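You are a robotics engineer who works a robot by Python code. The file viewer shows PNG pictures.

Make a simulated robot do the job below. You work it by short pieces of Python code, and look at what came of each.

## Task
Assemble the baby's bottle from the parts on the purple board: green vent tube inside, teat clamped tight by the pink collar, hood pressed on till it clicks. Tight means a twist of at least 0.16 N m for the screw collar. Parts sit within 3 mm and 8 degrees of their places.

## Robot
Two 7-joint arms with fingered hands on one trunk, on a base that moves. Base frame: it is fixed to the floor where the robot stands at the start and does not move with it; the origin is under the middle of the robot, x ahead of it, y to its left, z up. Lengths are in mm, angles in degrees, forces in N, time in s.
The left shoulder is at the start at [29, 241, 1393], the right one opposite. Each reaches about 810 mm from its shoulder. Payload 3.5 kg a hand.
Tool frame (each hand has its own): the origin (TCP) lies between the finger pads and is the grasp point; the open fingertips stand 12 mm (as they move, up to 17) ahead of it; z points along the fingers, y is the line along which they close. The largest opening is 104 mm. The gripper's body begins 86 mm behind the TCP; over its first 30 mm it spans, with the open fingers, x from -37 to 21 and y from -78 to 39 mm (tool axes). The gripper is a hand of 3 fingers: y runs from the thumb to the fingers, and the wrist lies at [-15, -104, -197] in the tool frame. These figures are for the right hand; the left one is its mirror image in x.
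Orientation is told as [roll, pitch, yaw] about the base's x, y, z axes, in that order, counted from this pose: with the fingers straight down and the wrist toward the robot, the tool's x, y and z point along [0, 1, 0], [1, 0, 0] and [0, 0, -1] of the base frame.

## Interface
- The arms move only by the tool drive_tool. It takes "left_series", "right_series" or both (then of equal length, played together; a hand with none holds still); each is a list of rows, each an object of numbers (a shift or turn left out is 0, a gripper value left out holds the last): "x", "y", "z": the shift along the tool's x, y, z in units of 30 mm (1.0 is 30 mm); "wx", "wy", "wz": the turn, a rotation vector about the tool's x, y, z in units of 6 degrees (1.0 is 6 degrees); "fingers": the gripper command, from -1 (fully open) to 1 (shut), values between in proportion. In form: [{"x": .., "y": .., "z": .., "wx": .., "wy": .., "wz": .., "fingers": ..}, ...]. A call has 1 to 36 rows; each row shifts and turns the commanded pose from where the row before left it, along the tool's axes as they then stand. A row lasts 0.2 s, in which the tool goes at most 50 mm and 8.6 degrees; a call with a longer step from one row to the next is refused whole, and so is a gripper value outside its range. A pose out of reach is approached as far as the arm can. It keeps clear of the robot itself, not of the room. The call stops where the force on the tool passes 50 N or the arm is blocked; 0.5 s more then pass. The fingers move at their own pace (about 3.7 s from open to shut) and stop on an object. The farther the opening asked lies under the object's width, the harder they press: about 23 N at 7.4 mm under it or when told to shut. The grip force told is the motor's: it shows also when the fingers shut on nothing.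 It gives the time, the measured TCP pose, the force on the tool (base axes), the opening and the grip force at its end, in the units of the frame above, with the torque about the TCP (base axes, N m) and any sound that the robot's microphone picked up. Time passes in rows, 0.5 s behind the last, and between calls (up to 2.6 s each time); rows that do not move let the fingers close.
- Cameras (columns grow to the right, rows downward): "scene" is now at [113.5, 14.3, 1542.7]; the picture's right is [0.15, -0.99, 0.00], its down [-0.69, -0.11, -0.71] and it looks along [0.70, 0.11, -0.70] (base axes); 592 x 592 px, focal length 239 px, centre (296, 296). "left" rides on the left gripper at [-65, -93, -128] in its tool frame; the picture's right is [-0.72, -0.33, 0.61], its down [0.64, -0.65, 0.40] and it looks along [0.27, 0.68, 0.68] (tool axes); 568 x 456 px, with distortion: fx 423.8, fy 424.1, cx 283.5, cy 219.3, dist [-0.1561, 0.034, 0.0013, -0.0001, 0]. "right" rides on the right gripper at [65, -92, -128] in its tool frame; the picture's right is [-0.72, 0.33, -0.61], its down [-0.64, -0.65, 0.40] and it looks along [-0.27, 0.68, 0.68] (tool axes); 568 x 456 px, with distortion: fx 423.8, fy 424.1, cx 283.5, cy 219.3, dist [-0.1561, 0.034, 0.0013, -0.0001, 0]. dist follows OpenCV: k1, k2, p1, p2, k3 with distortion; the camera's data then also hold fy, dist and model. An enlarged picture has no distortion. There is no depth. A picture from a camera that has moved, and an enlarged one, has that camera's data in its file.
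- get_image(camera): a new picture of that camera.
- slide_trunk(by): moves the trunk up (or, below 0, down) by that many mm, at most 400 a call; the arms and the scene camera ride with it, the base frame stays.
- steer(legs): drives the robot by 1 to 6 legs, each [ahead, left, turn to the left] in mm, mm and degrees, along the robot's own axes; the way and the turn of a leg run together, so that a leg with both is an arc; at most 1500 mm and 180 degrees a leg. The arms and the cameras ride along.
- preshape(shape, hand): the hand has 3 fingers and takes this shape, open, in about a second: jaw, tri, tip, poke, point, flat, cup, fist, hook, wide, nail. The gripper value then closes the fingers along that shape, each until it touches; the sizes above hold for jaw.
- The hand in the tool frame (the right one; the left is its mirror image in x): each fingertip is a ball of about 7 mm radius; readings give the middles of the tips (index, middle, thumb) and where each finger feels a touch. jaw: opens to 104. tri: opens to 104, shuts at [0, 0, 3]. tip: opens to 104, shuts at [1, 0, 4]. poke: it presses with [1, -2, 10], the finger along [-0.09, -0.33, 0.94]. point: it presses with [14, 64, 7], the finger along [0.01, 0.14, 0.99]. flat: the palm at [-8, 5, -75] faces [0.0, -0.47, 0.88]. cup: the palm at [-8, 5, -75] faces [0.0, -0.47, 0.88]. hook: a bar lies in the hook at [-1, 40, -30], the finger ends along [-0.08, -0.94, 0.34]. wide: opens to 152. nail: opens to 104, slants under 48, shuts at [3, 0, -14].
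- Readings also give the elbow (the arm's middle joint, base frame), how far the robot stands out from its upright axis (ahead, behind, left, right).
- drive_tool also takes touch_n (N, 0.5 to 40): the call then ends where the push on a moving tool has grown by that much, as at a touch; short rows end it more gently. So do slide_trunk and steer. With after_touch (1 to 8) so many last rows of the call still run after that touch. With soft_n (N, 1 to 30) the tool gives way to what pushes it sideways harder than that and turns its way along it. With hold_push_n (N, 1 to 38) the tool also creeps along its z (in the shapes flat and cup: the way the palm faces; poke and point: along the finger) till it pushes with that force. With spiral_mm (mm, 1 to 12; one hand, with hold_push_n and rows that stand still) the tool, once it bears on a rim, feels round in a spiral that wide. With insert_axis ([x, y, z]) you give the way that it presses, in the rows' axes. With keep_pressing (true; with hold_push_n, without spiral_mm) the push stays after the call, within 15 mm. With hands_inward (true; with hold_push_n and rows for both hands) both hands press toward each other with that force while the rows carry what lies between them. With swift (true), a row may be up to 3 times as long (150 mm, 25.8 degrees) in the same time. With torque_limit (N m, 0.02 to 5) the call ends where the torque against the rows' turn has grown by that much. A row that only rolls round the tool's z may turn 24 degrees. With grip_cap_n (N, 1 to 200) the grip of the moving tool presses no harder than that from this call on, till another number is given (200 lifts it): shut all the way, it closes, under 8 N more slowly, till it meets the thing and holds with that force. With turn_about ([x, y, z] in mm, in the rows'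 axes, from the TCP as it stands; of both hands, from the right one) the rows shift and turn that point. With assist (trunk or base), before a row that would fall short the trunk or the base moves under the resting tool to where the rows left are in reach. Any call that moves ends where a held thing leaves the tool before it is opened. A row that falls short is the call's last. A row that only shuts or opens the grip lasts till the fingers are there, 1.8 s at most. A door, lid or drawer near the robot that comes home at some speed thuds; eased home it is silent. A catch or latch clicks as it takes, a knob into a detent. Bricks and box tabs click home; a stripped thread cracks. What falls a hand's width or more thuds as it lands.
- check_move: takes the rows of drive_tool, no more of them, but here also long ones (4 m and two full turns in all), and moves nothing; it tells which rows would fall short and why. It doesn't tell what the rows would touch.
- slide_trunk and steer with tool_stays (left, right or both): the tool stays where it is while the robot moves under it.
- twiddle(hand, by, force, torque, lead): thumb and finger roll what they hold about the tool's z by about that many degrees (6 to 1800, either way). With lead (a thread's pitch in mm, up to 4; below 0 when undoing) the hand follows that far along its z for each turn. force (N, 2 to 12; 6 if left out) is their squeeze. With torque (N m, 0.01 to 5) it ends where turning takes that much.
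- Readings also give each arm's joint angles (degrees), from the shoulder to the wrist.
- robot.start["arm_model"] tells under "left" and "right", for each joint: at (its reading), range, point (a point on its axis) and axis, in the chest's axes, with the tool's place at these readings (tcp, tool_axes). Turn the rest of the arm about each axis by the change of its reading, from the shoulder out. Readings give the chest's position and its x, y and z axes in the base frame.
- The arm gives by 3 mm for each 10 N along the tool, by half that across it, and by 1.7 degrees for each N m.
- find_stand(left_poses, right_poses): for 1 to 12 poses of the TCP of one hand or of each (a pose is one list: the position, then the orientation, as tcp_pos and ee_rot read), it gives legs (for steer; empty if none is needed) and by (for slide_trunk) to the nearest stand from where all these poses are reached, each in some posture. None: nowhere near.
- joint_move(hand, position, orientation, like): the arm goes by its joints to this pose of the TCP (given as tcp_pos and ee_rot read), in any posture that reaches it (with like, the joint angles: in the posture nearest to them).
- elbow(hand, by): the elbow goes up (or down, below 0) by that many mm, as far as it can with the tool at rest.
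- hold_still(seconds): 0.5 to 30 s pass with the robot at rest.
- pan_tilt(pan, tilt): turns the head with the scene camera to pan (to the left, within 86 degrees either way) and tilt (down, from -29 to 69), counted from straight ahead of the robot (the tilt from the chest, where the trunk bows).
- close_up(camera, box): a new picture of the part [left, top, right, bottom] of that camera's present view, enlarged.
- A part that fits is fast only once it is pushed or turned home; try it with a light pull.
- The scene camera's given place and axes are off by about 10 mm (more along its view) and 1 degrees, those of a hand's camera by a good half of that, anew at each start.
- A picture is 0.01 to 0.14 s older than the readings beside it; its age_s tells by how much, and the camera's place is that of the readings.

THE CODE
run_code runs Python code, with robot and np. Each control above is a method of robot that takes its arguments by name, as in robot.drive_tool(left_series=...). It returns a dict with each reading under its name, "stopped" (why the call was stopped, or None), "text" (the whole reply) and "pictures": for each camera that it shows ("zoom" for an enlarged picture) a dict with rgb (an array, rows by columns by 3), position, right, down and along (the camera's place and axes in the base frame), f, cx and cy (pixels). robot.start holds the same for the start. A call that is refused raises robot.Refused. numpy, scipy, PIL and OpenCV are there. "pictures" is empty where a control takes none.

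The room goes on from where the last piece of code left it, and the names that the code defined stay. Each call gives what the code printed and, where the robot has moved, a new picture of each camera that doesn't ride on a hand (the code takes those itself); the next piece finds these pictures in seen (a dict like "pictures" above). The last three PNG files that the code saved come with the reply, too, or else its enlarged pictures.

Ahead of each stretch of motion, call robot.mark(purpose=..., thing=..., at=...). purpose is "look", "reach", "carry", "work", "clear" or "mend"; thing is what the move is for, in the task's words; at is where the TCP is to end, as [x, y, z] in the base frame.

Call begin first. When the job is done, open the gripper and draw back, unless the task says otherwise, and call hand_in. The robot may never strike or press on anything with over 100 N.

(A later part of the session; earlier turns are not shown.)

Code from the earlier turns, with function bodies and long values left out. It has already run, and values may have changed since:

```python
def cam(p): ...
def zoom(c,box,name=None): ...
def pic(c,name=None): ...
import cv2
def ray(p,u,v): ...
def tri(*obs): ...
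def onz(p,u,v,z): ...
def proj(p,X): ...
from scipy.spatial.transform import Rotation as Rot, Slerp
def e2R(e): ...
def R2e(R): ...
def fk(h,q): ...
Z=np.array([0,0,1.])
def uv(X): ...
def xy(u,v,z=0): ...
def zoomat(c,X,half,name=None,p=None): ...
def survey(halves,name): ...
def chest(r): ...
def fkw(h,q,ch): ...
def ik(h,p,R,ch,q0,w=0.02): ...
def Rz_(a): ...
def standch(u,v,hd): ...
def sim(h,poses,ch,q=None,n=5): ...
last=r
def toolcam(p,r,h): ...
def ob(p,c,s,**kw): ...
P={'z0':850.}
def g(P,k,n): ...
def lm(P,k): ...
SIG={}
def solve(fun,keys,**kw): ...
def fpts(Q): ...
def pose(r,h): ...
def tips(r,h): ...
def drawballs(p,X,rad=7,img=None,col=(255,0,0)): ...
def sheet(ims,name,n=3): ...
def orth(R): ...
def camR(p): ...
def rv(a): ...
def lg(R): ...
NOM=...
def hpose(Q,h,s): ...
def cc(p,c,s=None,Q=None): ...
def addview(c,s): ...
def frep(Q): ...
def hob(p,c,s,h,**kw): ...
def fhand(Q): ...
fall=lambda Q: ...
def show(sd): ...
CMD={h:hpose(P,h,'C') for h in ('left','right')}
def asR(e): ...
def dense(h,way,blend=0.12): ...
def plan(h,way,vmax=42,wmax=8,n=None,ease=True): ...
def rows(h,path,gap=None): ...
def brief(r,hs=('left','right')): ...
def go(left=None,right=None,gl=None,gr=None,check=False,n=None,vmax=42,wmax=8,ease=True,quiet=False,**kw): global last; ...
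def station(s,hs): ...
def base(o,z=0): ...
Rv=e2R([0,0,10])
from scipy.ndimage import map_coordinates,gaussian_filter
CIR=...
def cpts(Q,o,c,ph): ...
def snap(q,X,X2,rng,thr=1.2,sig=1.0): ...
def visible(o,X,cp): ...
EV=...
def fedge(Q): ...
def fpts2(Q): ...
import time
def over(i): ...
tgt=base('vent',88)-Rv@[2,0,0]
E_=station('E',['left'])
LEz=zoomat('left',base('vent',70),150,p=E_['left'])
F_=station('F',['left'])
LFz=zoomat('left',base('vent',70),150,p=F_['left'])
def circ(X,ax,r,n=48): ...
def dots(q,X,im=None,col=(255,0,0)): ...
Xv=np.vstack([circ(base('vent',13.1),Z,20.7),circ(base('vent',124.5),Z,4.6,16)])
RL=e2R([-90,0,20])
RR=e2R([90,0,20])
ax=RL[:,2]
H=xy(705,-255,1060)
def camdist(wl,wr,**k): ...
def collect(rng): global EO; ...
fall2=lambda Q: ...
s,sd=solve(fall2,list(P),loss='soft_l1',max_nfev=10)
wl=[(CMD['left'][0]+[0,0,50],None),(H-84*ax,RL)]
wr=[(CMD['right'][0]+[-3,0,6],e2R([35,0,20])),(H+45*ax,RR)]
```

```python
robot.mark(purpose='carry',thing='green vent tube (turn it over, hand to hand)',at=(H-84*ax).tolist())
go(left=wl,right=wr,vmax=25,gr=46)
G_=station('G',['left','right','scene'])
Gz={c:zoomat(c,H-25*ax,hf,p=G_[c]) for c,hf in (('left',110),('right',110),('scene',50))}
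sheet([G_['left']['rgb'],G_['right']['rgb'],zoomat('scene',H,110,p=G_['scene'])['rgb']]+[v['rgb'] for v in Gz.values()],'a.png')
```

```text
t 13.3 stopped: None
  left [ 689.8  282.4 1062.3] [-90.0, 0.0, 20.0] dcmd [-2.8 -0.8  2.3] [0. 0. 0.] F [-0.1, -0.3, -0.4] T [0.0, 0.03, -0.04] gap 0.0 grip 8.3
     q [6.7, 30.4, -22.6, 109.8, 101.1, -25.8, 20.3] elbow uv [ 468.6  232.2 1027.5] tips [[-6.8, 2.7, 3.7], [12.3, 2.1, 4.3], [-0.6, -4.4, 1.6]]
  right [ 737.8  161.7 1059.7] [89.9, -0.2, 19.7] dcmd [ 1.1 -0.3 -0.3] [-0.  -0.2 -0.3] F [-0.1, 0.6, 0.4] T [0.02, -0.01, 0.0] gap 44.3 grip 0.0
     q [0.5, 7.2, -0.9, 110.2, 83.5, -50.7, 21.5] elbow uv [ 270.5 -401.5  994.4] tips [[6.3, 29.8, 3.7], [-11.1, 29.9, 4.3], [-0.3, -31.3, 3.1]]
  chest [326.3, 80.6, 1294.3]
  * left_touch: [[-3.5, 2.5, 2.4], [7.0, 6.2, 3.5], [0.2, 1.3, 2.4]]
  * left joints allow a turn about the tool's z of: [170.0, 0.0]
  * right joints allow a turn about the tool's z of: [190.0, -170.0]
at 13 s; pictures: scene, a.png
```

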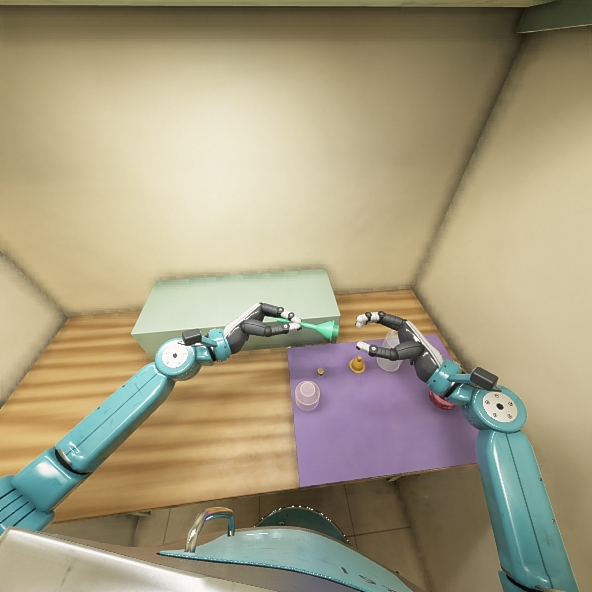

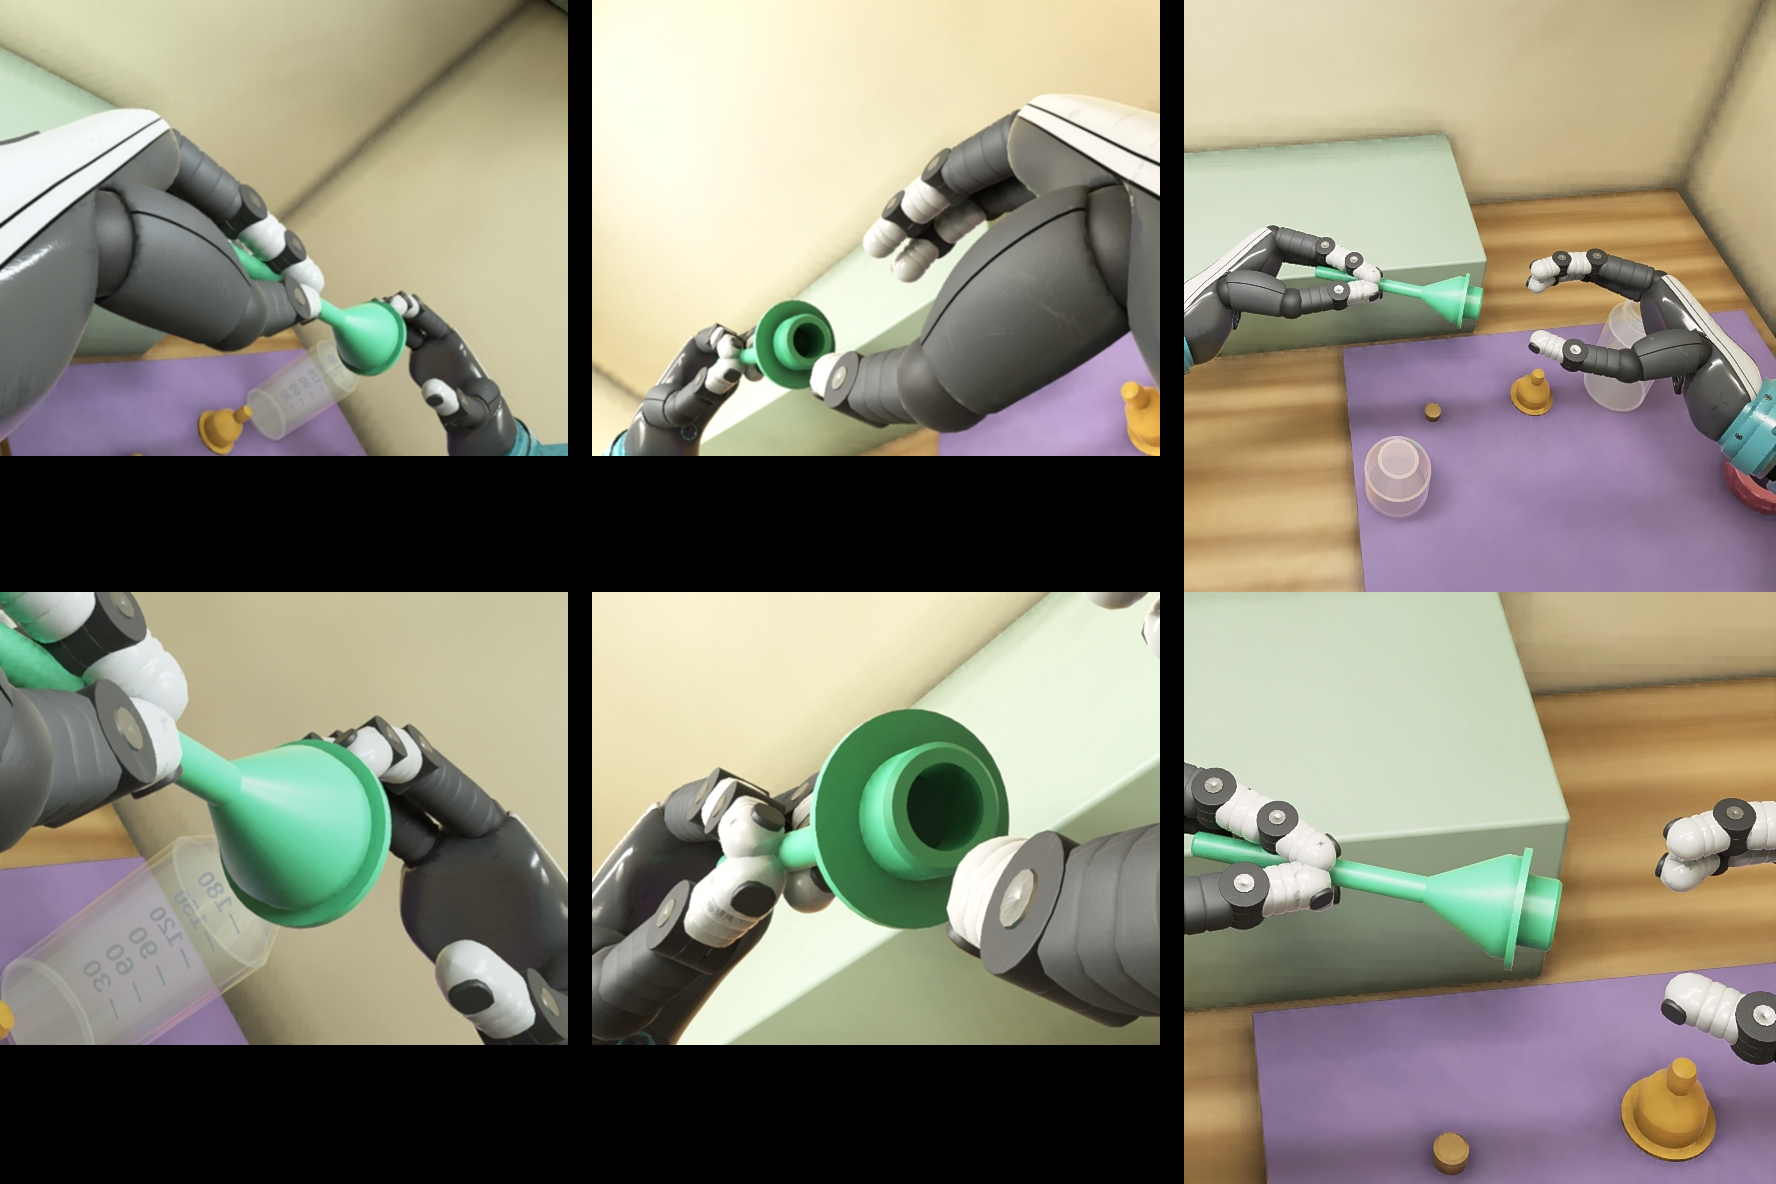

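```python
def chan(p,kind):
    f=gaussian_filter(p['rgb'].astype(float),(.7,.7,0));R_,G_c,B_=f[...,0],f[...,1],f[...,2];m=f.max(-1)+8
    if kind=='vent': return (G_c-R_)/m,.24
    if kind=='teat': return (R_-B_)/m,.3
    if kind=='col': return (R_-G_c-np.maximum(B_-R_+25,0)-1.5*np.maximum(G_c-B_,0))/m,.12
def outline(p,kind,step=4,seed=None,thr=None):
    c,t=chan(p,kind);m=(c>(thr or t)).astype(np.uint8);m=cv2.morphologyEx(m,cv2.MORPH_OPEN,np.ones((3,3),np.uint8))
    cs,_=cv2.findContours(m,cv2.RETR_EXTERNAL,cv2.CHAIN_APPROX_NONE);H_,W_=m.shape;out=[]
    im=gaussian_filter(p['rgb'].astype(float),(.8,.8,0));ss=np.arange(-3,3.01,.25)
    for k in cs:
        if cv2.contourArea(k)<150: continue
        k=k[:,0].astype(float);t_=np.roll(k,-3,0)-np.roll(k,3,0);n=np.stack([t_[:,1],-t_[:,0]],1)/(np.linalg.norm(t_,axis=1)[:,None]+1e-9)
        k,n=k[::step],n[::step];S=k[:,None]+n[:,None]*ss[None,:,None]
        pr=np.stack([map_coordinates(im[...,j],[S[...,1],S[...,0]],order=2,mode='nearest') for j in range(3)],-1)
        i=np.linalg.norm(np.gradient(pr,axis=1),axis=-1).argmax(1);k=k+n*ss[i][:,None]
        out.append(k[(k[:,0]>5)&(k[:,1]>5)&(k[:,0]<W_-6)&(k[:,1]<H_-6)&(i>0)&(i<len(ss)-1)])
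    return np.vstack(out)
def silres(q,pts,O,a,prof):
    # signed distance (mm) of picture points from the outline of a turned body
    prof=np.array(prof,float);e1=np.cross(a,q['along']+.013);e1/=np.linalg.norm(e1);e2=np.cross(a,e1)
    ph=np.linspace(0,2*np.pi,64,endpoint=False)[:,None];ring=np.cos(ph)*e1+np.sin(ph)*e2
    Pj=proj(q,(O+prof[:,0,None,None]*a+prof[:,1,None,None]*ring[None]).reshape(-1,3)).reshape(len(prof),-1,2)
    best=np.full(len(pts),1e9)
    for i in range(len(prof)-1):
        A=np.vstack([Pj[i],Pj[i+1]]);h=A[cv2.convexHull(A.astype(np.float32),returnPoints=False)[:,0]]
        e=np.roll(h,-1,0)-h;L=np.linalg.norm(e,axis=1);k=L>1e-2;h,e,L=h[k],e[k],L[k];n=np.stack([e[:,1],-e[:,0]],1)/L[:,None]
        if ((h.mean(0)-h)*n).sum(1).mean()>0: n=-n
        best=np.minimum(best,(pts@n.T-(h*n).sum(1)).max(1))
    return best*((O-q['position'])@q['along'])/q['f']
def ventprof(Q):
    return [(0,Q['vs']-.8),(.8,Q['vs']),(Q['vent_flb'],Q['vs']),(Q['vent_flb'],Q['r.vent_fl']),(Q['vent_fl'],Q['r.vent_fl']),(Q['vent_fl'],Q['vc']),(Q['vd1'],Q['vc']),(Q['vd2'],Q['vt']),(Q['vent_tip']-.8,Q['vt']),(Q['vent_tip'],Q['vt']-.8)]
P.update(vs=12.4,vc=18.,vd1=17.,vd2=43.,vt=4.5)
def body(Q,k,a0):
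    a0=np.array(a0,float);e1=np.cross(a0,[0.3,.2,.9] if abs(a0[2])<.7 else [0,1,0]);e1/=np.linalg.norm(e1);e2=np.cross(a0,e1);x=g(Q,k,5)
    a=a0+np.radians(x[3])*e1+np.radians(x[4])*e2;return x[:3],a/np.linalg.norm(a)
qs={c:cc(Gz[c],c,'G') for c in Gz}
O0,e=tri((qs['right'],353,214),(qs['scene'],1557-1184,915-592));print(O0,e)
FP=[('lth','left',(126,138)),('lth','right',(73,326)),('lth','scene',(59,291)),('ldip','left',(122,14)),('ldip','scene',(93,225)),('rth','left',(549,408)),('rth','right',(425,307)),('rth','scene',(583,429))]
for k in ('lth','ldip','rth'):
    X,e=tri(*[(qs[c],*m) for n,c,m in FP if n==k]);print(k,X,e)
    for i in range(3): P[f'{k}{i}']=X[i]
aG=pose(last,'left')[0]-O0;aG/=np.linalg.norm(aG)
for i in range(5): P[f'bG{i}']=O0[i] if i<3 else 0.
OL={c:outline(Gz[c],'vent',6) for c in Gz}
def fG(Q,keep=None):
    O,a=body(Q,'bG',aG);return np.concatenate([silres(cc(Gz[c],c,'G',Q),OL[c],O,a,ventprof(Q))/.4 for c in Gz])
solve(fG,[f'bG{i}' for i in range(5)],loss='soft_l1');solve(fG,[f'bG{i}' for i in range(5)],loss='cauchy')
O,a=body(P,'bG',aG);print(O,a,-ax)
def showsil(q,pts,O,a,prof,tol=1.):
    r=silres(q,pts,O,a,prof);im=dots(q,np.vstack([circ(O+d*a,a,rr,36) for d,rr in prof]),col=(255,0,255))
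    for p_,x in zip(pts,r): cv2.circle(im,(int(round(p_[0])),int(round(p_[1]))),2,(0,0,255) if abs(x)<tol else (255,0,0),-1)
    return im
sheet([showsil(qs[c],OL[c],O,a,ventprof(P)) for c in Gz],'a.png')
```

```text
[ 717.9  203.2 1057.8] [0.2 0.2]
lth [ 669.5  294.1 1071.2] [1.  1.1 0.6]
ldip [ 694.4  296.4 1077.9] [0. 0.]
rth [ 705.4  131.2 1068.8] [1.4 0.6 1.8]
[ 718.4  202.7 1058. ] [-0.3  1.   0. ] [-0.3  0.9  0. ]
at 13 s; pictures: a.png
```

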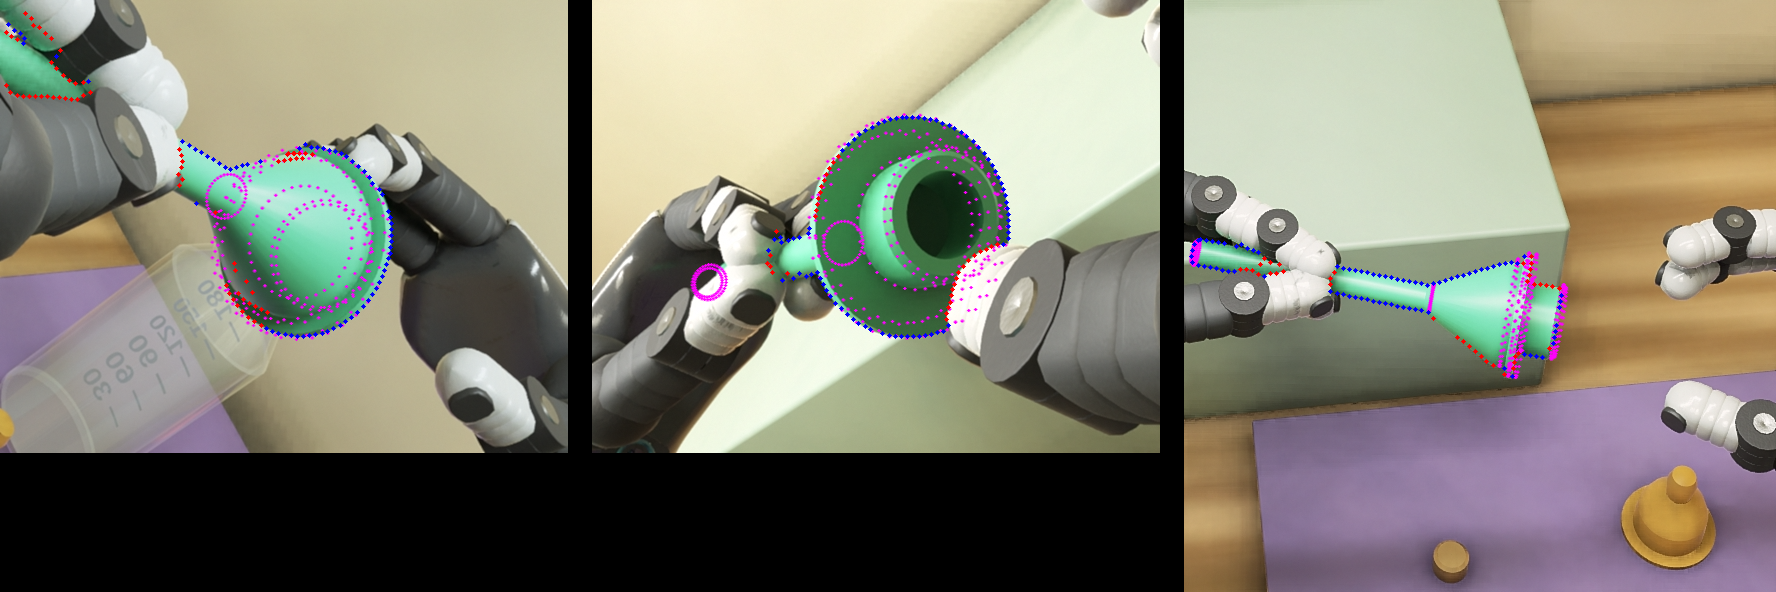

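```python
Gx={'lt':zoom('left',[190,330,350,456]),'st':zoomat('scene',base('teat',20),22,p=G_['scene'])}
EV+=[(Gx['lt'],'left','G','teat'),(Gx['lt'],'left','G','bot'),(Gx['st'],'scene','G','teat'),(zoomat('scene',base('hood',25),26,p=G_['scene']),'scene','G','hood')]
for c in Gz:
    r_=silres(qs[c],OL[c],O,a,ventprof(P));OL[c]=OL[c][np.abs(r_)<1.8]
def fFP(Q):
    o=[]
    for k,c,m in FP+[('bG','right',(353,214))]:
        q=cc(Gz[c],c,'G',Q);X=g(Q,k,3);o.append((proj(q,X)[0]-m)*((X-q['position'])@q['along'])/q['f']/.3)
    return np.concatenate(o)
fall3=lambda Q:np.r_[fall2(Q),fG(Q)*.7,fFP(Q)]
t0=time.time()
collect(5);s,sd=solve(fall3,list(P),loss='soft_l1',max_nfev=8);show(sd);print(time.time()-t0)
O,a=body(P,'bG',aG);print(O,a.round(3).tolist(),fFP(P))
for h in('left','right'):
    t,R=hpose(P,h,'G');print(h,t,g(P,f'v.{h}.G.',6).round(2).tolist(),'stub in tool',R.T@(O-t),(R.T@a).round(3).tolist())
sheet([showsil(cc(Gz[c],c,'G'),OL[c],O,a,ventprof(P),.5) for c in Gz]+[over(-4),over(-3),over(-2)],'a.png')
```

```text
z0 861.11 0.46 | vent.x 722.18 0.68 | vent.y 230.39 0.31 | teat.x 786.75 0.71 | teat.y 154.25 0.32 | bot.x 838.11 0.75 | bot.y 87.67 0.35 | col.x 805.78 0.8 | col.y -47.55 0.4 | hood.x 645.99 0.66 | hood.y 228.67 0.3 | fl.x 743.49 1.07 | fl.y 343.65 0.82 | fr.x 999.88 2.17 | fr.y -11.87 1.24 | nr.x 749.79 2.11 | nr.y -192.05 1.49 | nl.x 493.76 1.42 | nl.y 163.18 1.3 | vent_tip 125.18 0.34 | vent_fl 13.74 0.27 | teat_tip 42.52 0.11 | teat_fl 2.79 0.21 | bot_top 129.47 0.2 | bot_sh 98.61 0.16 | col_top 18.74 0.22 | hood_top 52.61 0.14 | hood_sh 34.99 0.13 | m.scene0 4.65 0.71 | m.scene1 0.96 0.69 | m.scene2 8.59 0.79 | m.scene3 0.16 0.06 | m.scene4 -0.51 0.06 | m.scene5 0.23 0.06 | m.left0 -2.91 0.39 | m.left1 2.16 0.44 | m.left2 -4.55 0.67 | m.left3 0.3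 0.06 | m.left4 0.16 0.06 | m.left5 -0.4 0.06 | m.right0 -1.34 0.45 | m.right1 3.12 0.48 | m.right2 11.75 0.75 | m.right3 0.21 0.09 | m.right4 -0.05 0.08 | m.right5 -0.06 0.08 | dip0 14.03 0.55 | dip1 52.7 1.23 | dip2 -11.75 0.99 | pip0 16.12 0.61 | pip1 44.04 1.29 | pip2 -35.53 1.01 | thp0 10.08 0.59 | thp1 -53.71 0.84 | thp2 -19.12 1.03 | r.vent_fl 20.61 0.07 | r.teat_b 20.63 0.05 | r.teat_fl 20.63 0.05 | r.teat_cyl 15.44 0.05 | teat_cyl 12.75 0.18 | r.teat_tip 5.04 0.03 | r.col_b 28.42 0.2 | r.col_top 16.04 0.04 | r.hood_b 28.27 0.06 | r.hood_sh 28.28 0.03 | r.hood_shi 25.94 0.04 | r.hood_top 16.88 0.03 | r.hood_topi 13.93 0.03 | r.bot_b 28.49 0.11 | r.bot_sh 28.58 0.06 | r.bot_shi 27.64 0.06 | r.bot_top 20.9 0.09 | vent_flb 11.25 0.2 | r.vent_flb 20.61 0.07 | vs 12.39 0.32 | vc 18.01 0.48 | vd1 17.0 0.95 | vd2 43.01 0.69 | vt 4.45 0.08 | lth0 669.52 0.8 | lth1 294.07 0.59 | lth2 1071.18 0.76 | ldip0 694.36 0.84 | ldip1 296.34 0.48 | ldip2 1077.86 0.51 | rth0 705.45 0.91 | rth1 131.2 0.49 | rth2 1068.86 0.59 | bG0 718.38 0.68 | bG1 202.6 0.41 | bG2 1057.95 0.36 | bG3 2.27 0.39 | bG4 -0.04 0.18 | 
26.313061475753784
[ 718.4  202.6 1057.9] [-0.299, 0.954, 0.04] [-2.8  1.1 -1.8 -1.2  0.8  0.2  0.1 -0.5 -1.  -0.2 -1.   3.8 -0.6  1.8 -0.  -5.6  2.1 -0.8]
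left [ 689.8  282.4 1062.2] [-0.02, 0.01, -0.09, 0.01, -0.03, -0.02] stub in tool [ 4.3 -0.4 84.8] [-0.04, 0.045, -0.998]
right [ 737.8  161.7 1059.8] [-0.02, 0.01, 0.06, 0.04, 0.03, -0.01] stub in tool [-1.8 -4.5 45. ] [0.041, 0.04, 0.998]
at 13 s; pictures: a.png
```

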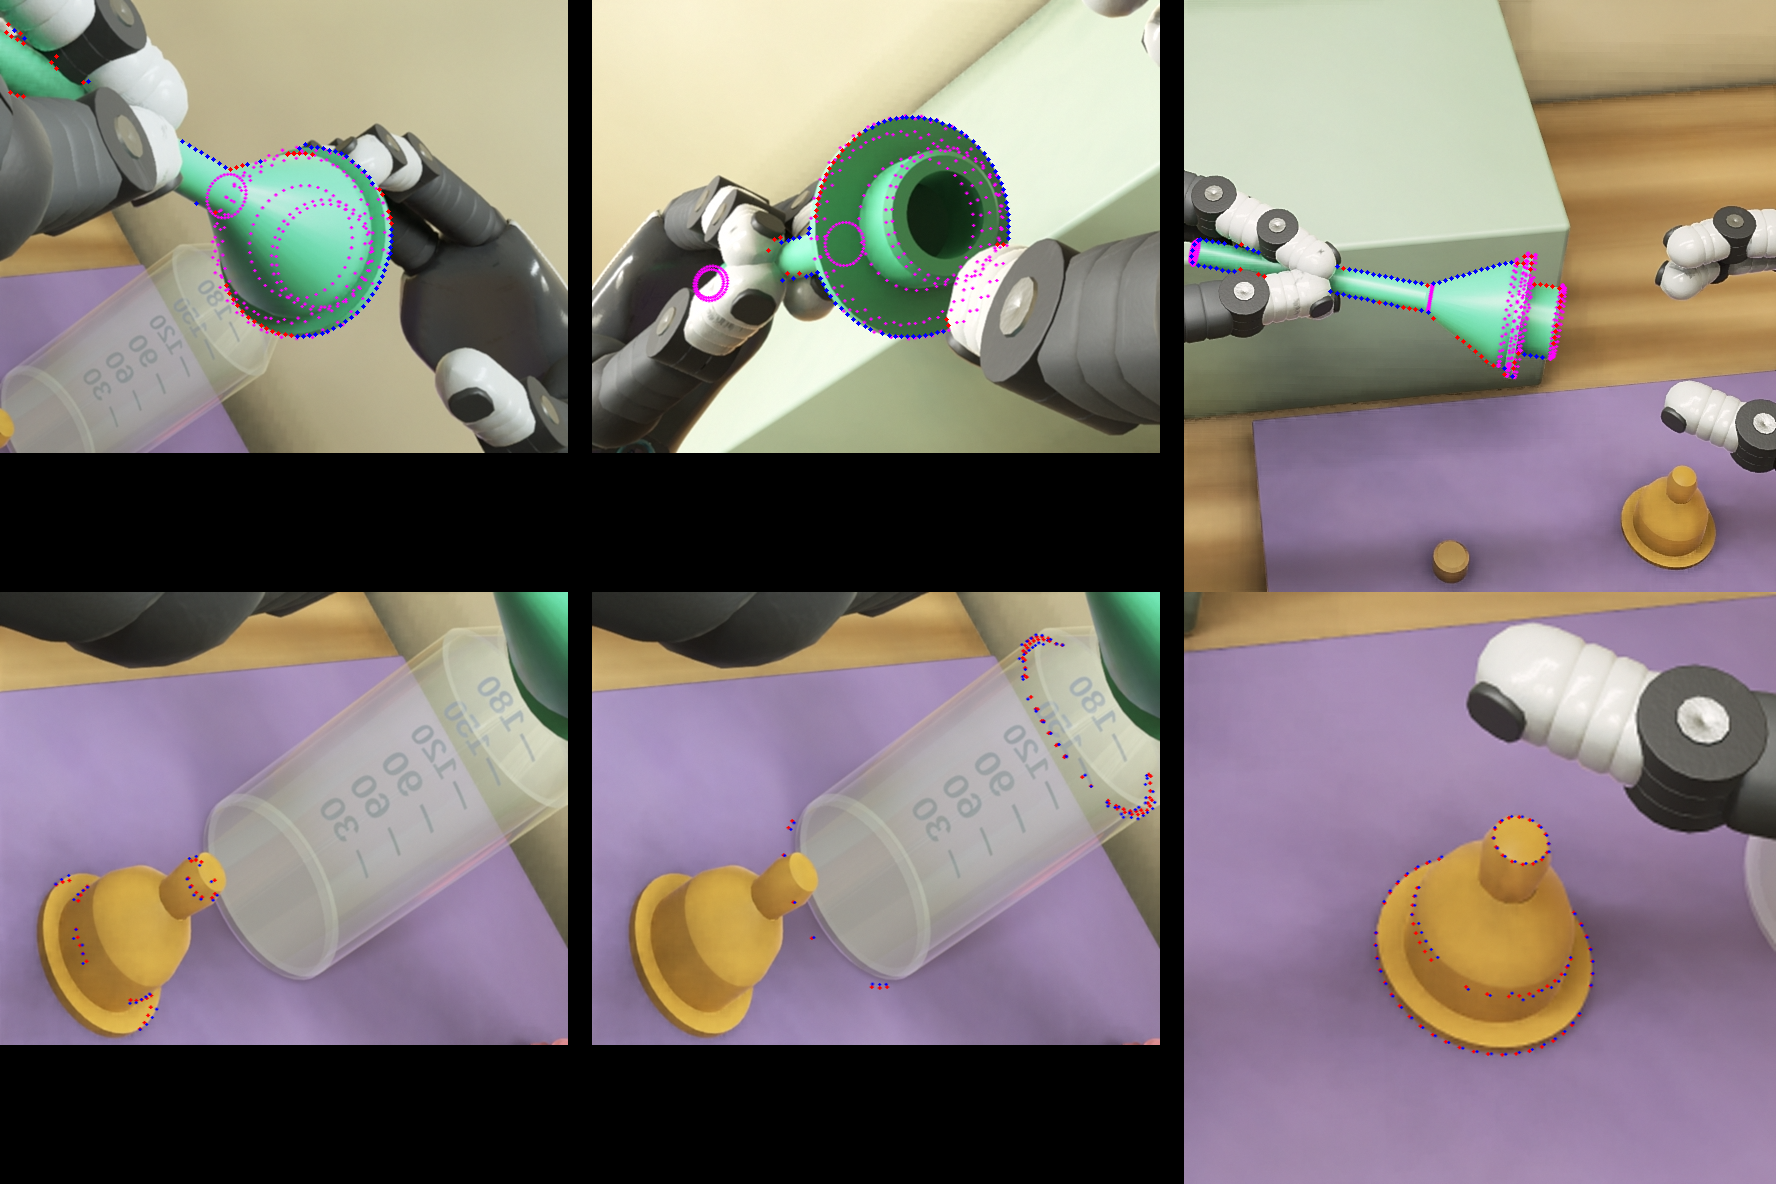

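```python
def solve(fun,keys,it=3,c=1.5,inner=12):
    keys=list(keys);pk=[k for k in keys if k in SIG]
    def f(x):
        Q=dict(P);Q.update(zip(keys,x));return np.r_[fun(Q),[Q[k]/SIG[k] for k in pk]]
    x=np.array([P[k] for k in keys],float)
    for _ in range(it):
        r=f(x);J=np.stack([(f(x+1e-2*e)-r)/1e-2 for e in np.eye(len(x))],1);d=np.zeros(len(x))
        for j in range(inner):
            e=r+J@d;w=1/np.sqrt(1+(e/c)**2) if j<inner//2 else 1/(1+(e/c/1.5)**2)
            if pk: w[-len(pk):]=1
            A=J.T@(J*w[:,None])+1e-3*np.eye(len(x));d=-np.linalg.solve(A,J.T@(w*r))
        x=x+d
    P.update(zip(keys,map(float,x)));return np.abs(d).max(),dict(zip(keys,np.sqrt(np.diag(np.linalg.inv(A)))))
ob(Gx['lt'],'left','G',teat_tip=(211,280),bot_0=(267,296),fr_0=(403,65))
EVs=EV;EV=[e for e in EVs if e[0] is not Gx['lt']]
P.update({'hood_sh':34.,'r.hood_sh':28.4,'r.hood_shi':25.8,'r.bot_sh':28.6,'r.bot_shi':26.2,'bot_sh':97.8})
collect(4);print(solve(fall3,P,it=2)[0])
EV=EVs;collect(4);s,sd=solve(fall3,P,it=2);show(sd);print(s)
O,a=body(P,'bG',aG);print(O,a.round(3).tolist(),fFP(P),frep(P),fhand(P))
for h in('left','right'):
    t,R=hpose(P,h,'G');print(h,t,g(P,f'v.{h}.G.',6).round(2).tolist(),'stub in tool',R.T@(O-t),(R.T@a).round(3).tolist())
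sheet([showsil(cc(Gz[c],c,'G'),OL[c],O,a,ventprof(P),.5) for c in Gz]+[over(-4),over(-3),over(-2)],'a.png')
```

```text
0.24244518025323436
z0 862.68 0.38 | vent.x 721.16 0.55 | vent.y 230.19 0.27 | teat.x 786.23 0.59 | teat.y 154.31 0.27 | bot.x 837.78 0.63 | bot.y 87.65 0.3 | col.x 805.35 0.67 | col.y -47.47 0.34 | hood.x 645.27 0.53 | hood.y 228.5 0.25 | fl.x 743.0 0.97 | fl.y 343.7 0.78 | fr.x 999.74 1.49 | fr.y -11.44 1.01 | nr.x 749.13 1.96 | nr.y -191.9 1.37 | nl.x 493.17 1.33 | nl.y 163.01 1.23 | vent_tip 125.85 0.29 | vent_fl 14.77 0.21 | teat_tip 42.57 0.09 | teat_fl 2.93 0.18 | bot_top 129.35 0.17 | bot_sh 98.11 0.13 | col_top 18.77 0.19 | hood_top 52.81 0.12 | hood_sh 35.47 0.11 | m.scene0 5.34 0.53 | m.scene1 1.96 0.6 | m.scene2 7.16 0.65 | m.scene3 0.3 0.05 | m.scene4 -0.56 0.05 | m.scene5 0.24 0.05 | m.left0 -3.05 0.32 | m.left1 1.81 0.37 | m.left2 -6.46 0.54 | m.left3 0.27 0.05 | m.left4 0.02 0.05 | m.left5 -0.39 0.05 | m.right0 -1.84 0.39 | m.right1 3.13 0.41 | m.right2 9.42 0.61 | m.right3 0.26 0.07 | m.right4 0.17 0.07 | m.right5 -0.03 0.06 | dip0 14.52 0.48 | dip1 51.24 1.05 | dip2 -13.67 0.86 | pip0 16.57 0.53 | pip1 42.56 1.07 | pip2 -37.45 0.85 | thp0 10.7 0.55 | thp1 -55.07 0.72 | thp2 -20.93 0.94 | r.vent_fl 20.52 0.05 | r.teat_b 20.61 0.04 | r.teat_fl 20.61 0.04 | r.teat_cyl 15.42 0.03 | teat_cyl 13.06 0.11 | r.teat_tip 5.04 0.03 | r.col_b 28.42 0.17 | r.col_top 16.06 0.04 | r.hood_b 28.09 0.05 | r.hood_sh 28.26 0.03 | r.hood_shi 25.79 0.03 | r.hood_top 16.88 0.02 | r.hood_topi 13.92 0.02 | r.bot_b 28.5 0.09 | r.bot_sh 28.46 0.05 | r.bot_shi 26.35 0.04 | r.bot_top 20.91 0.08 | vent_flb 11.89 0.16 | r.vent_flb 20.52 0.05 | vs 11.89 0.18 | vc 18.68 0.44 | vd1 16.92 0.7 | vd2 44.65 0.52 | vt 4.38 0.07 | lth0 669.36 0.6 | lth1 294.23 0.37 | lth2 1071.01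 0.37 | ldip0 695.51 0.67 | ldip1 296.48 0.37 | ldip2 1076.58 0.43 | rth0 705.46 0.61 | rth1 130.96 0.38 | rth2 1068.81 0.37 | bG0 717.68 0.58 | bG1 201.86 0.31 | bG2 1057.96 0.3 | bG3 4.41 0.28 | bG4 0.51 0.12 | 
0.0667376516878138
[ 717.7  201.9 1058. ] [-0.269, 0.963, 0.018] [-0.   0.3 -0.1 -2.3 -0.3  1.1  0.  -0.7  0.1  0.7  0.9  1.5  1.1 -0.5 -0.9 -5.6  2.2 -0.1] [ 0.9 -0.1  0.2 -0.8  0.4  0.1  2.  -0.7  0.6 -0.4 -0.2  0.6 -1.   0.8  0.1  1.   1.1 -0.3 -1.2 -0.4 -0.9 -0.1  1.4 -0.8  0.6  1.1  0.4 -0.1 -0.1  0.1  0.3
 -0.3 -0.3  0.7 -1.4  0.2  0.5 -1.3  1.3  0.6  0.1 -0.7 -1.1  1.1 -1.1 -0.3 -0.2 -0.1 -0.3  1.3 -0.7 -0.1 -0.1 -0.1 -1.1 -0.7  3.3 -0.4  0.3  0.8  0.3 -0.5
  0.1  0.1 -0.5  0.2] [ 0.4  0.   0.5 -0.3 -0.5  0.9  1.6 -0.2 -0.  -0.3  0.9  0.5 -0.2 -0.5 -0.5 -0.3  0.7  0.8  0.7 -0.4  0.6  1.1  0.7 -0.8  0.1  0.8  0.1  1.2  0.2  0.3 -1.4
 -0.3 -0.3  0.3 -0.6  0.2  0.4  0.1  0.   0.1 -0.2 -0.7  0.9 -0.9]
left [ 689.8  282.6 1061.5] [-0.01, 0.2, -0.78, -0.05, 0.05, -0.04] stub in tool [ 3.6 -1.4 85.4] [-0.018, 0.076, -0.997]
right [ 737.7  161.6 1059.9] [-0.06, -0.06, 0.17, 0.01, 0.04, -0.01] stub in tool [-1.8 -5.3 44.6] [0.019, 0.071, 0.997]
at 13 s; pictures: a.png
```

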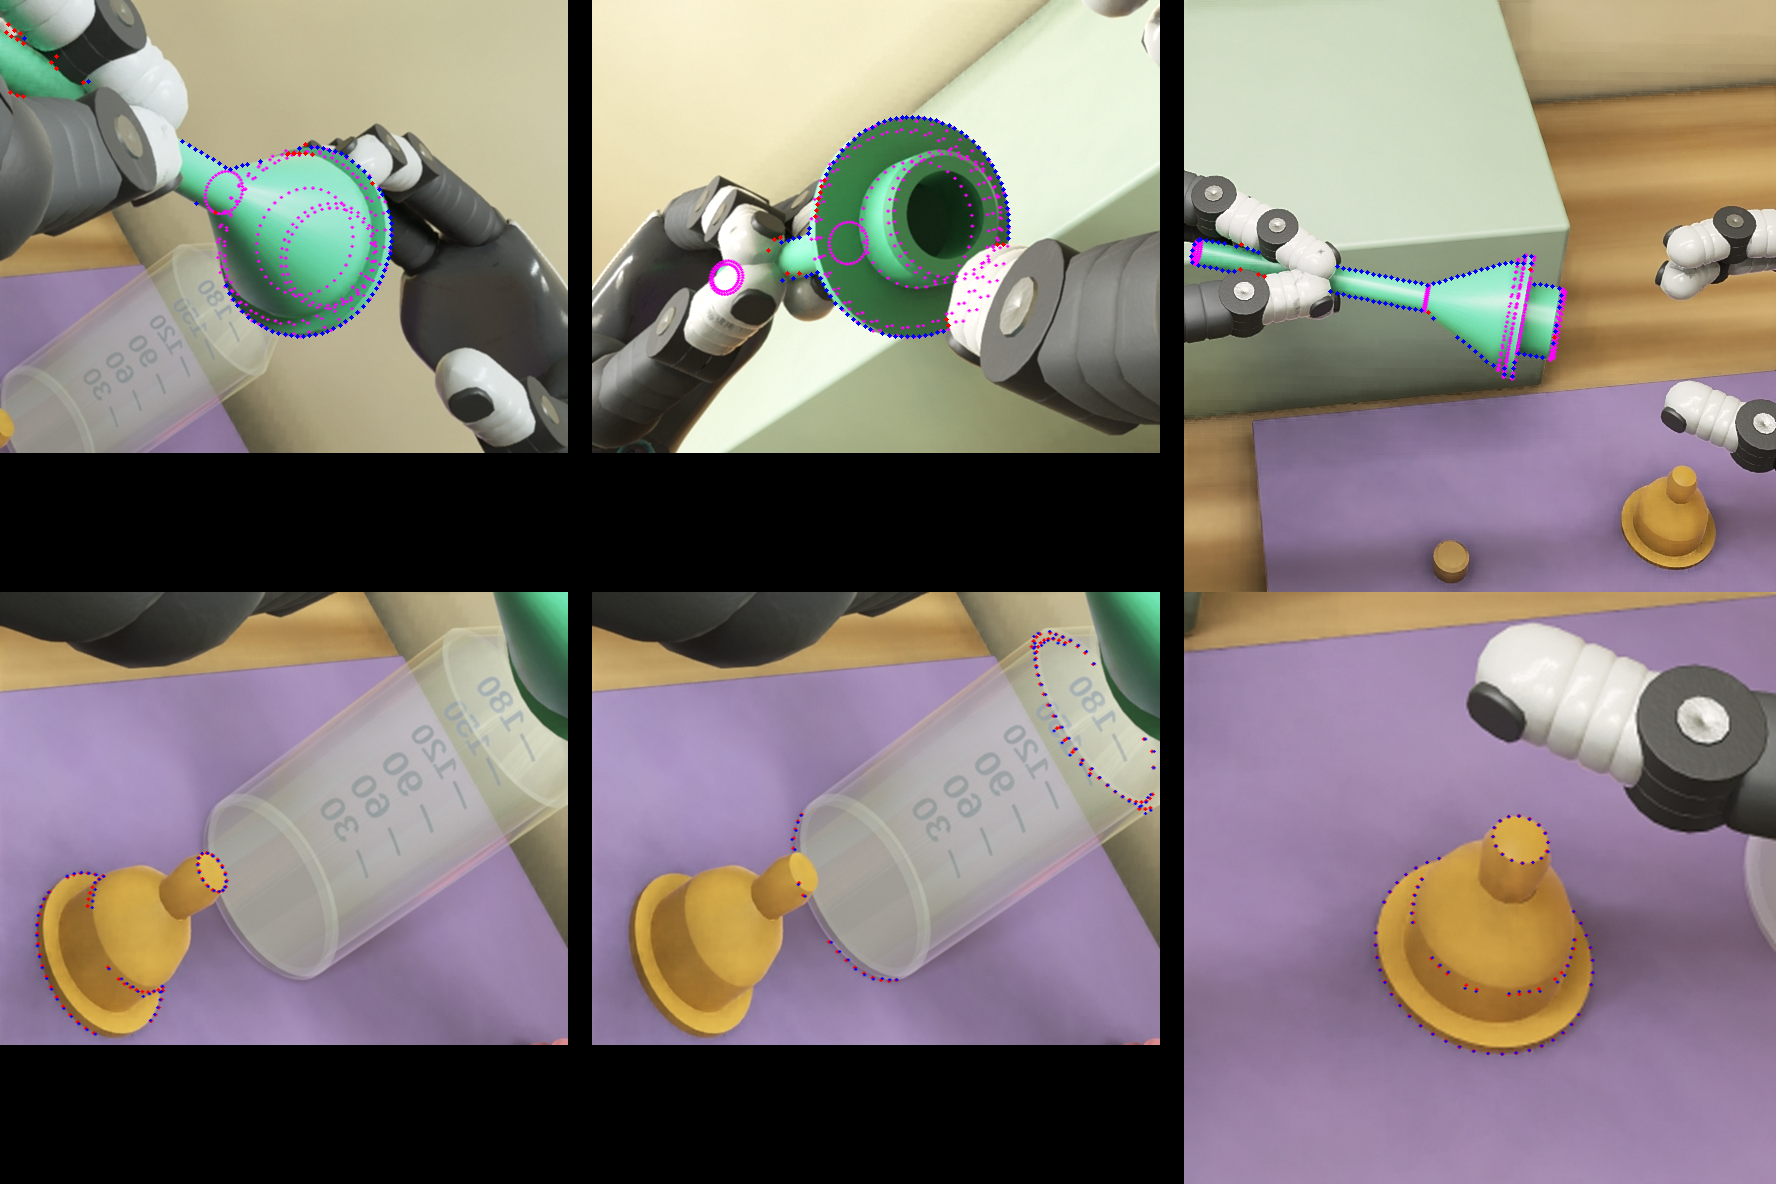

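```python
FP[-1]=('rth','scene',(581,422))
def align(R,a):
    v=np.cross(R[:,2],a);s_=np.linalg.norm(v);return Rot.from_rotvec(v/max(s_,1e-9)*np.arctan2(s_,R[:,2]@a)).as_matrix()@R
for h in('left','right'): CMD[h]=hpose(P,h,'G')
t,R=CMD['right'];q=cc(Gz['scene'],'scene','G')
print('finger fronts',[R.T@(onz(q,u,v,zz)-t) for u,v,zz in((478,402,1060),(479,247,1066),(473,275,1049))])
Rh=align(R,a);tg=O+0.3*a-Rh@[-1.7,.8,0]
robot.mark(purpose='reach',thing='green vent tube (its stub)',at=tg.tolist())
go(right=[(tg-18*a,Rh),(tg,Rh)],gr=36,vmax=14)
H_=station('H',['left','right','scene'])
Hz={c:zoomat(c,O+10*a,hf,p=H_[c]) for c,hf in (('left',110),('right',110),('scene',32))}
sheet([v['rgb'] for v in Hz.values()],'a.png')
t,R=pose(last,'right');print(R.T@(O-t))
```

```text
finger fronts [array([  0.2, -31.9,  11.4]), array([ 6.1, 27.2, 11.9]), array([-10.9,  29. ,  11.2])]
t 14.8 stopped: None
  right [ 716.4  200.9 1059. ] [91.1, 0.1, 16.0] dcmd [-0.4 -1.  -0.7] [0.  0.2 0.4] F [0.5, -0.7, -0.9] T [-0.01, -0.02, 0.01] gap 36.3 grip 0.3
     q [-1.3, 9.0, -12.4, 113.0, 76.2, -35.6, 27.4] elbow uv [ 260.9 -400.5  994.2] tips [[6.0, 25.0, 3.5], [-10.5, 25.1, 4.0], [0.1, -25.8, 3.0]]
  chest [327.8, 79.2, 1293.6]
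  * left_touch: [[-2.1, 3.9, 2.6], [6.8, 6.1, 3.1], [-1.0, 0.9, 3.4]]
  * right joints allow a turn about the tool's z of: [150.0, 0.0]
[-1.   1.5  0.5]
at 15 s; pictures: scene, a.png
```

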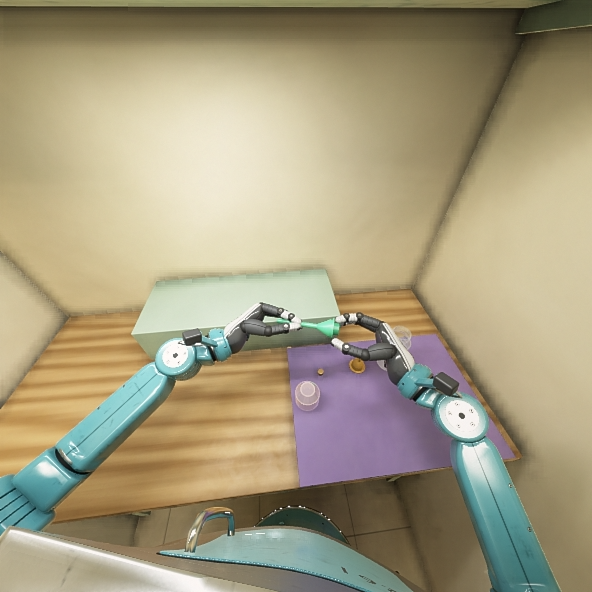

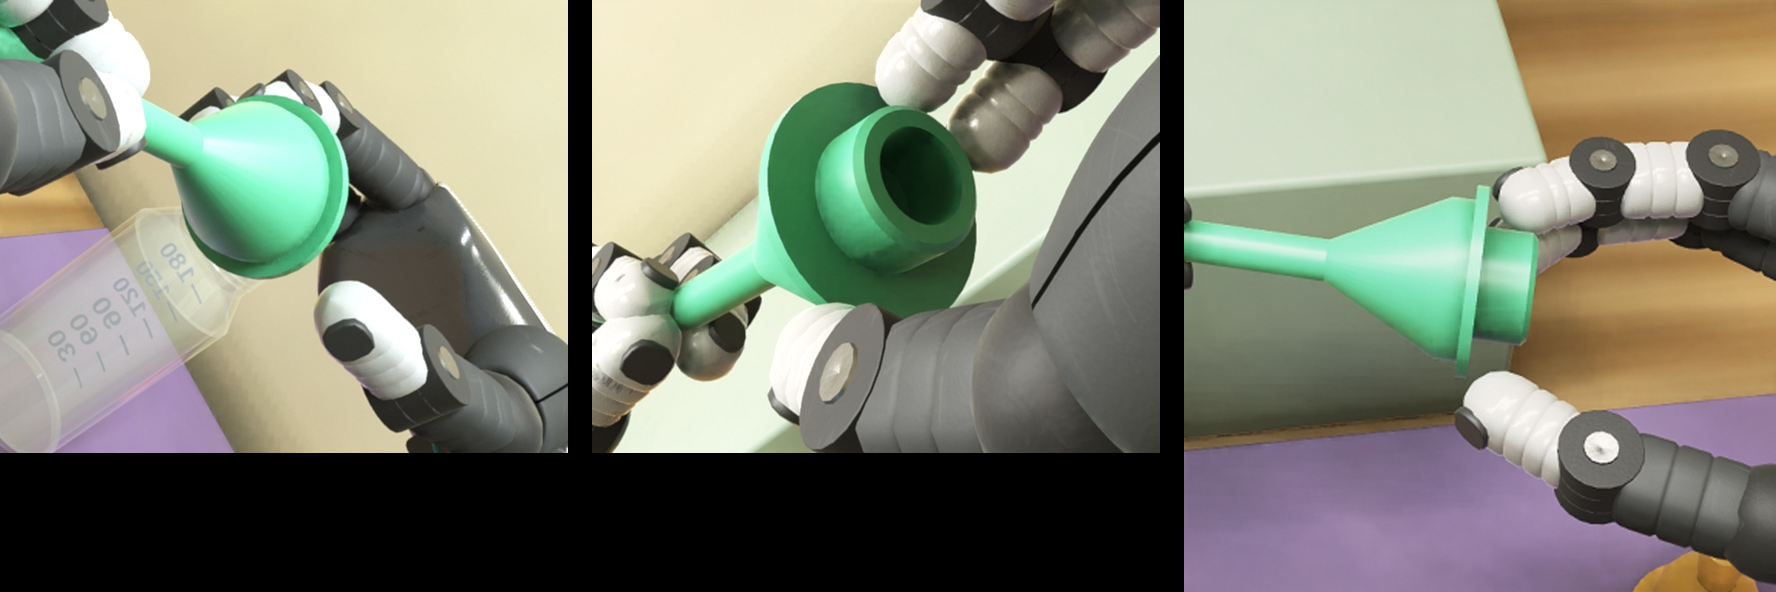

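```python
def stay(h): return [(CMD[h][0],None)]
go(right=stay('right'),gr=0,grip_cap_n=12)
I_=station('I',['right','scene'])
Iz={c:zoomat(c,O+10*a,hf,p=I_[c]) for c,hf in (('right',110),('scene',32))}
sheet([v['rgb'] for v in Iz.values()],'a.png')
```

```text
t 16.4 stopped: None
  right [ 716.5  200.7 1058.7] [91.1, 0.1, 16.0] dcmd [-0.3 -1.2 -1. ] [0.  0.2 0.4] F [0.2, -0.1, -0.8] T [-0.01, 0.02, -0.02] gap 17.8 grip 12.4
     q [-1.4, 8.9, -12.3, 113.0, 76.2, -35.7, 27.4] elbow uv [ 260.9 -400.5  994.2] tips [[6.0, 15.4, 3.8], [-11.1, 14.0, 3.7], [-0.3, -17.1, 2.0]]
  chest [328.0, 79.2, 1293.5]
  * left_mean force: [-0.18, 0.63, -0.06]
  * left_touch: [[-0.4, 9.3, -13.5], [8.0, 5.9, -0.2], -]
  * right_mean force: [0.52, -0.39, -0.08]
  * right_touch: [[3.8, 11.0, 3.8], [-9.1, 10.6, 4.1], [0.5, -10.5, 2.9]]
  * right joints allow a turn about the tool's z of: [150.0, 0.0]
at 16 s; pictures: scene, a.png
```

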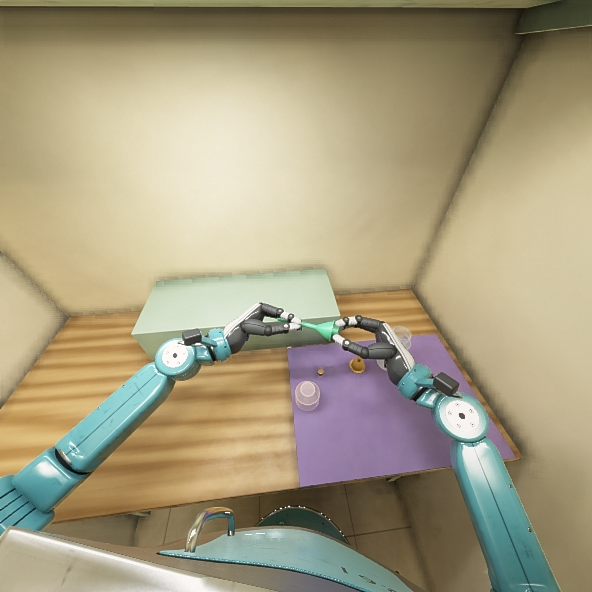

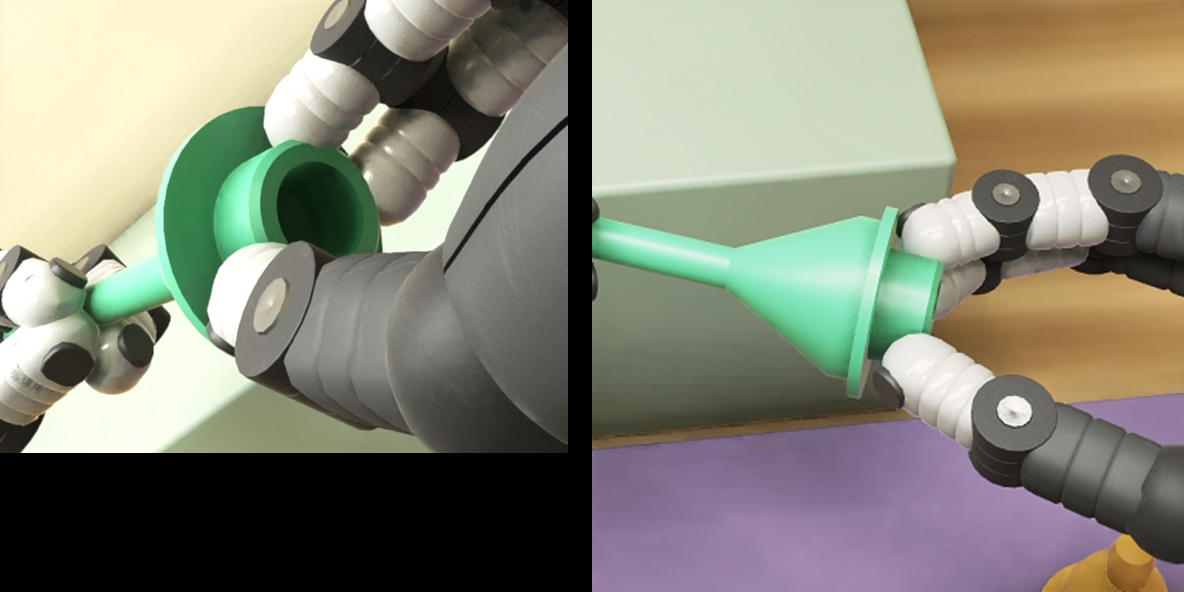

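```python
tl,Rl=CMD['left'];tg=tl+Rl@[0,4,-68]
robot.mark(purpose='clear',thing='green vent tube',at=tg.tolist())
go(left=stay('left'),gl=28,quiet=True)
go(left=[(tg,None)],gl=46,vmax=22);brief(last,['right'])
J_=station('J',['left','right','scene'])
Jz={c:zoomat(c,O+55*a,hf,p=J_[c]) for c,hf in (('left',130),('right',140),('scene',48))}
def fitbody(views,kind,prof,O0,a0,name='a.png',step=5,tol=1.5,thr=None,fixaxis=False):
    # views: list of corrected cameras
    pts=[outline(q,kind,step,thr=thr) for q in views];a0=np.array(a0,float)
    for i in range(5): P[f'bb{i}']=float(O0[i]) if i<3 else 0.
    ks=[f'bb{i}' for i in range(3 if fixaxis else 5)];use=[p_[np.abs(silres(q,p_,np.array(O0),a0,prof))<14] for q,p_ in zip(views,pts)]
    for c_,t_ in ((2,4),(.6,tol),(.3,None)):
        f=lambda Q:np.concatenate([silres(q,p_,*body(Q,'bb',a0),prof) for q,p_ in zip(views,use)])
        s,sd=solve(f,ks,it=4,c=c_);O_,a_=body(P,'bb',a0)
        if t_: use=[p_[np.abs(silres(q,p_,O_,a_,prof))<t_] for q,p_ in zip(views,pts)]
    print('fit rms %.2f'%np.sqrt(np.median(f(P)**2)),[len(u) for u in use])
    for i in range(5): del P[f'bb{i}']
    if name: sheet([showsil(q,p_,O_,a_,prof,.6) for q,p_ in zip(views,pts)],name)
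    return O_,a_
OJ,aJ=fitbody([cc(Jz[c],c,'J') for c in Jz],'vent',ventprof(P),O,a)
t,R=hpose(P,'right','J');oT,aT=R.T@(OJ-t),R.T@aJ;print(oT,aT.round(3).tolist())
```

```text
t 18.1 stopped: stopped in row 1 (right hand): the held thing left the tool; the commanded pose is now the measured one
  left [ 689.3  283.  1061.9] [-90.1, 0.1, 19.3] dcmd [-0.5  0.4  0.4] [-0.1  0.  -0.7] F [-3.0, 0.5, 0.1] T [-0.03, -0.03, -0.12] gap 28.7 grip 0.0
     q [6.6, 30.3, -22.1, 109.5, 102.1, -27.0, 19.5] elbow uv [ 470.   225.9 1029. ] tips [[-6.7, 20.6, 4.8], [11.6, 22.8, 3.5], [0.3, -21.3, 2.9]]
  chest [328.0, 79.2, 1293.5]
  * left_mean force: [-1.41, 0.86, -0.05]
  * left_touch: [[-1.9, 24.1, 5.3], [7.3, 26.5, 2.5], -]
  * right_mean force: [1.2, -0.95, 0.0]
  * right_touch: [[3.9, 3.0, 4.0], [-6.8, 5.8, 9.9], -]
  * left joints allow a turn about the tool's z of: [160.0, 0.0]
  * stopped in row 1 (right hand): the held thing left the tool; the commanded pose is now the measured one
t 19.8 stopped: None
  left [ 670.  348. 1059.] [-90.2, 0.1, 19.6] dcmd [-0.3  0.1 -2.5] [-0.1 -0.   0.3] F [-0.8, 0.2, -0.3] T [-0.03, 0.03, 0.0] gap 47.1 grip 0.1
     q [3.0, 32.8, -11.1, 105.9, 113.1, -36.7, 11.3] elbow uv [ 457.7  246.6 1038.4] tips [[-5.8, 30.5, 4.0], [10.9, 29.7, 3.8], [0.1, -31.3, 3.1]]
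  chest [327.9, 79.3, 1293.6]
  * left_touch: [[-1.5, 34.1, 10.4], [6.7, 35.7, 1.5], -]
  * left joints allow a turn about the tool's z of: [110.0, -190.0]
t 19.8 stopped: None
  right [ 717.6  200.8 1058.3] [91.1, 0.1, 16.0] dcmd [ 0.8 -1.1 -1.4] [0.  0.2 0.4] F [-0.2, 0.4, -0.3] T [0.0, -0.01, 0.01] gap 0.0 grip 9.8
     q [-1.2, 9.0, -12.3, 112.9, 76.4, -35.7, 27.2] elbow uv [ 258.  -403.1  993.6] tips [[5.8, 4.1, 3.5], [-12.1, 2.8, 4.4], [0.3, -6.4, 2.6]]
  chest [327.9, 79.3, 1293.6]
  * left_touch: [[-1.5, 34.1, 10.4], [6.7, 35.7, 1.5], -]
  * left joints allow a turn about the tool's z of: [110.0, -190.0]
fit rms 0.32 [16, 10, 26]
[-11.2   0.7  13.8] [0.097, 0.082, 0.992]
at 20 s; pictures: scene, a.png
```

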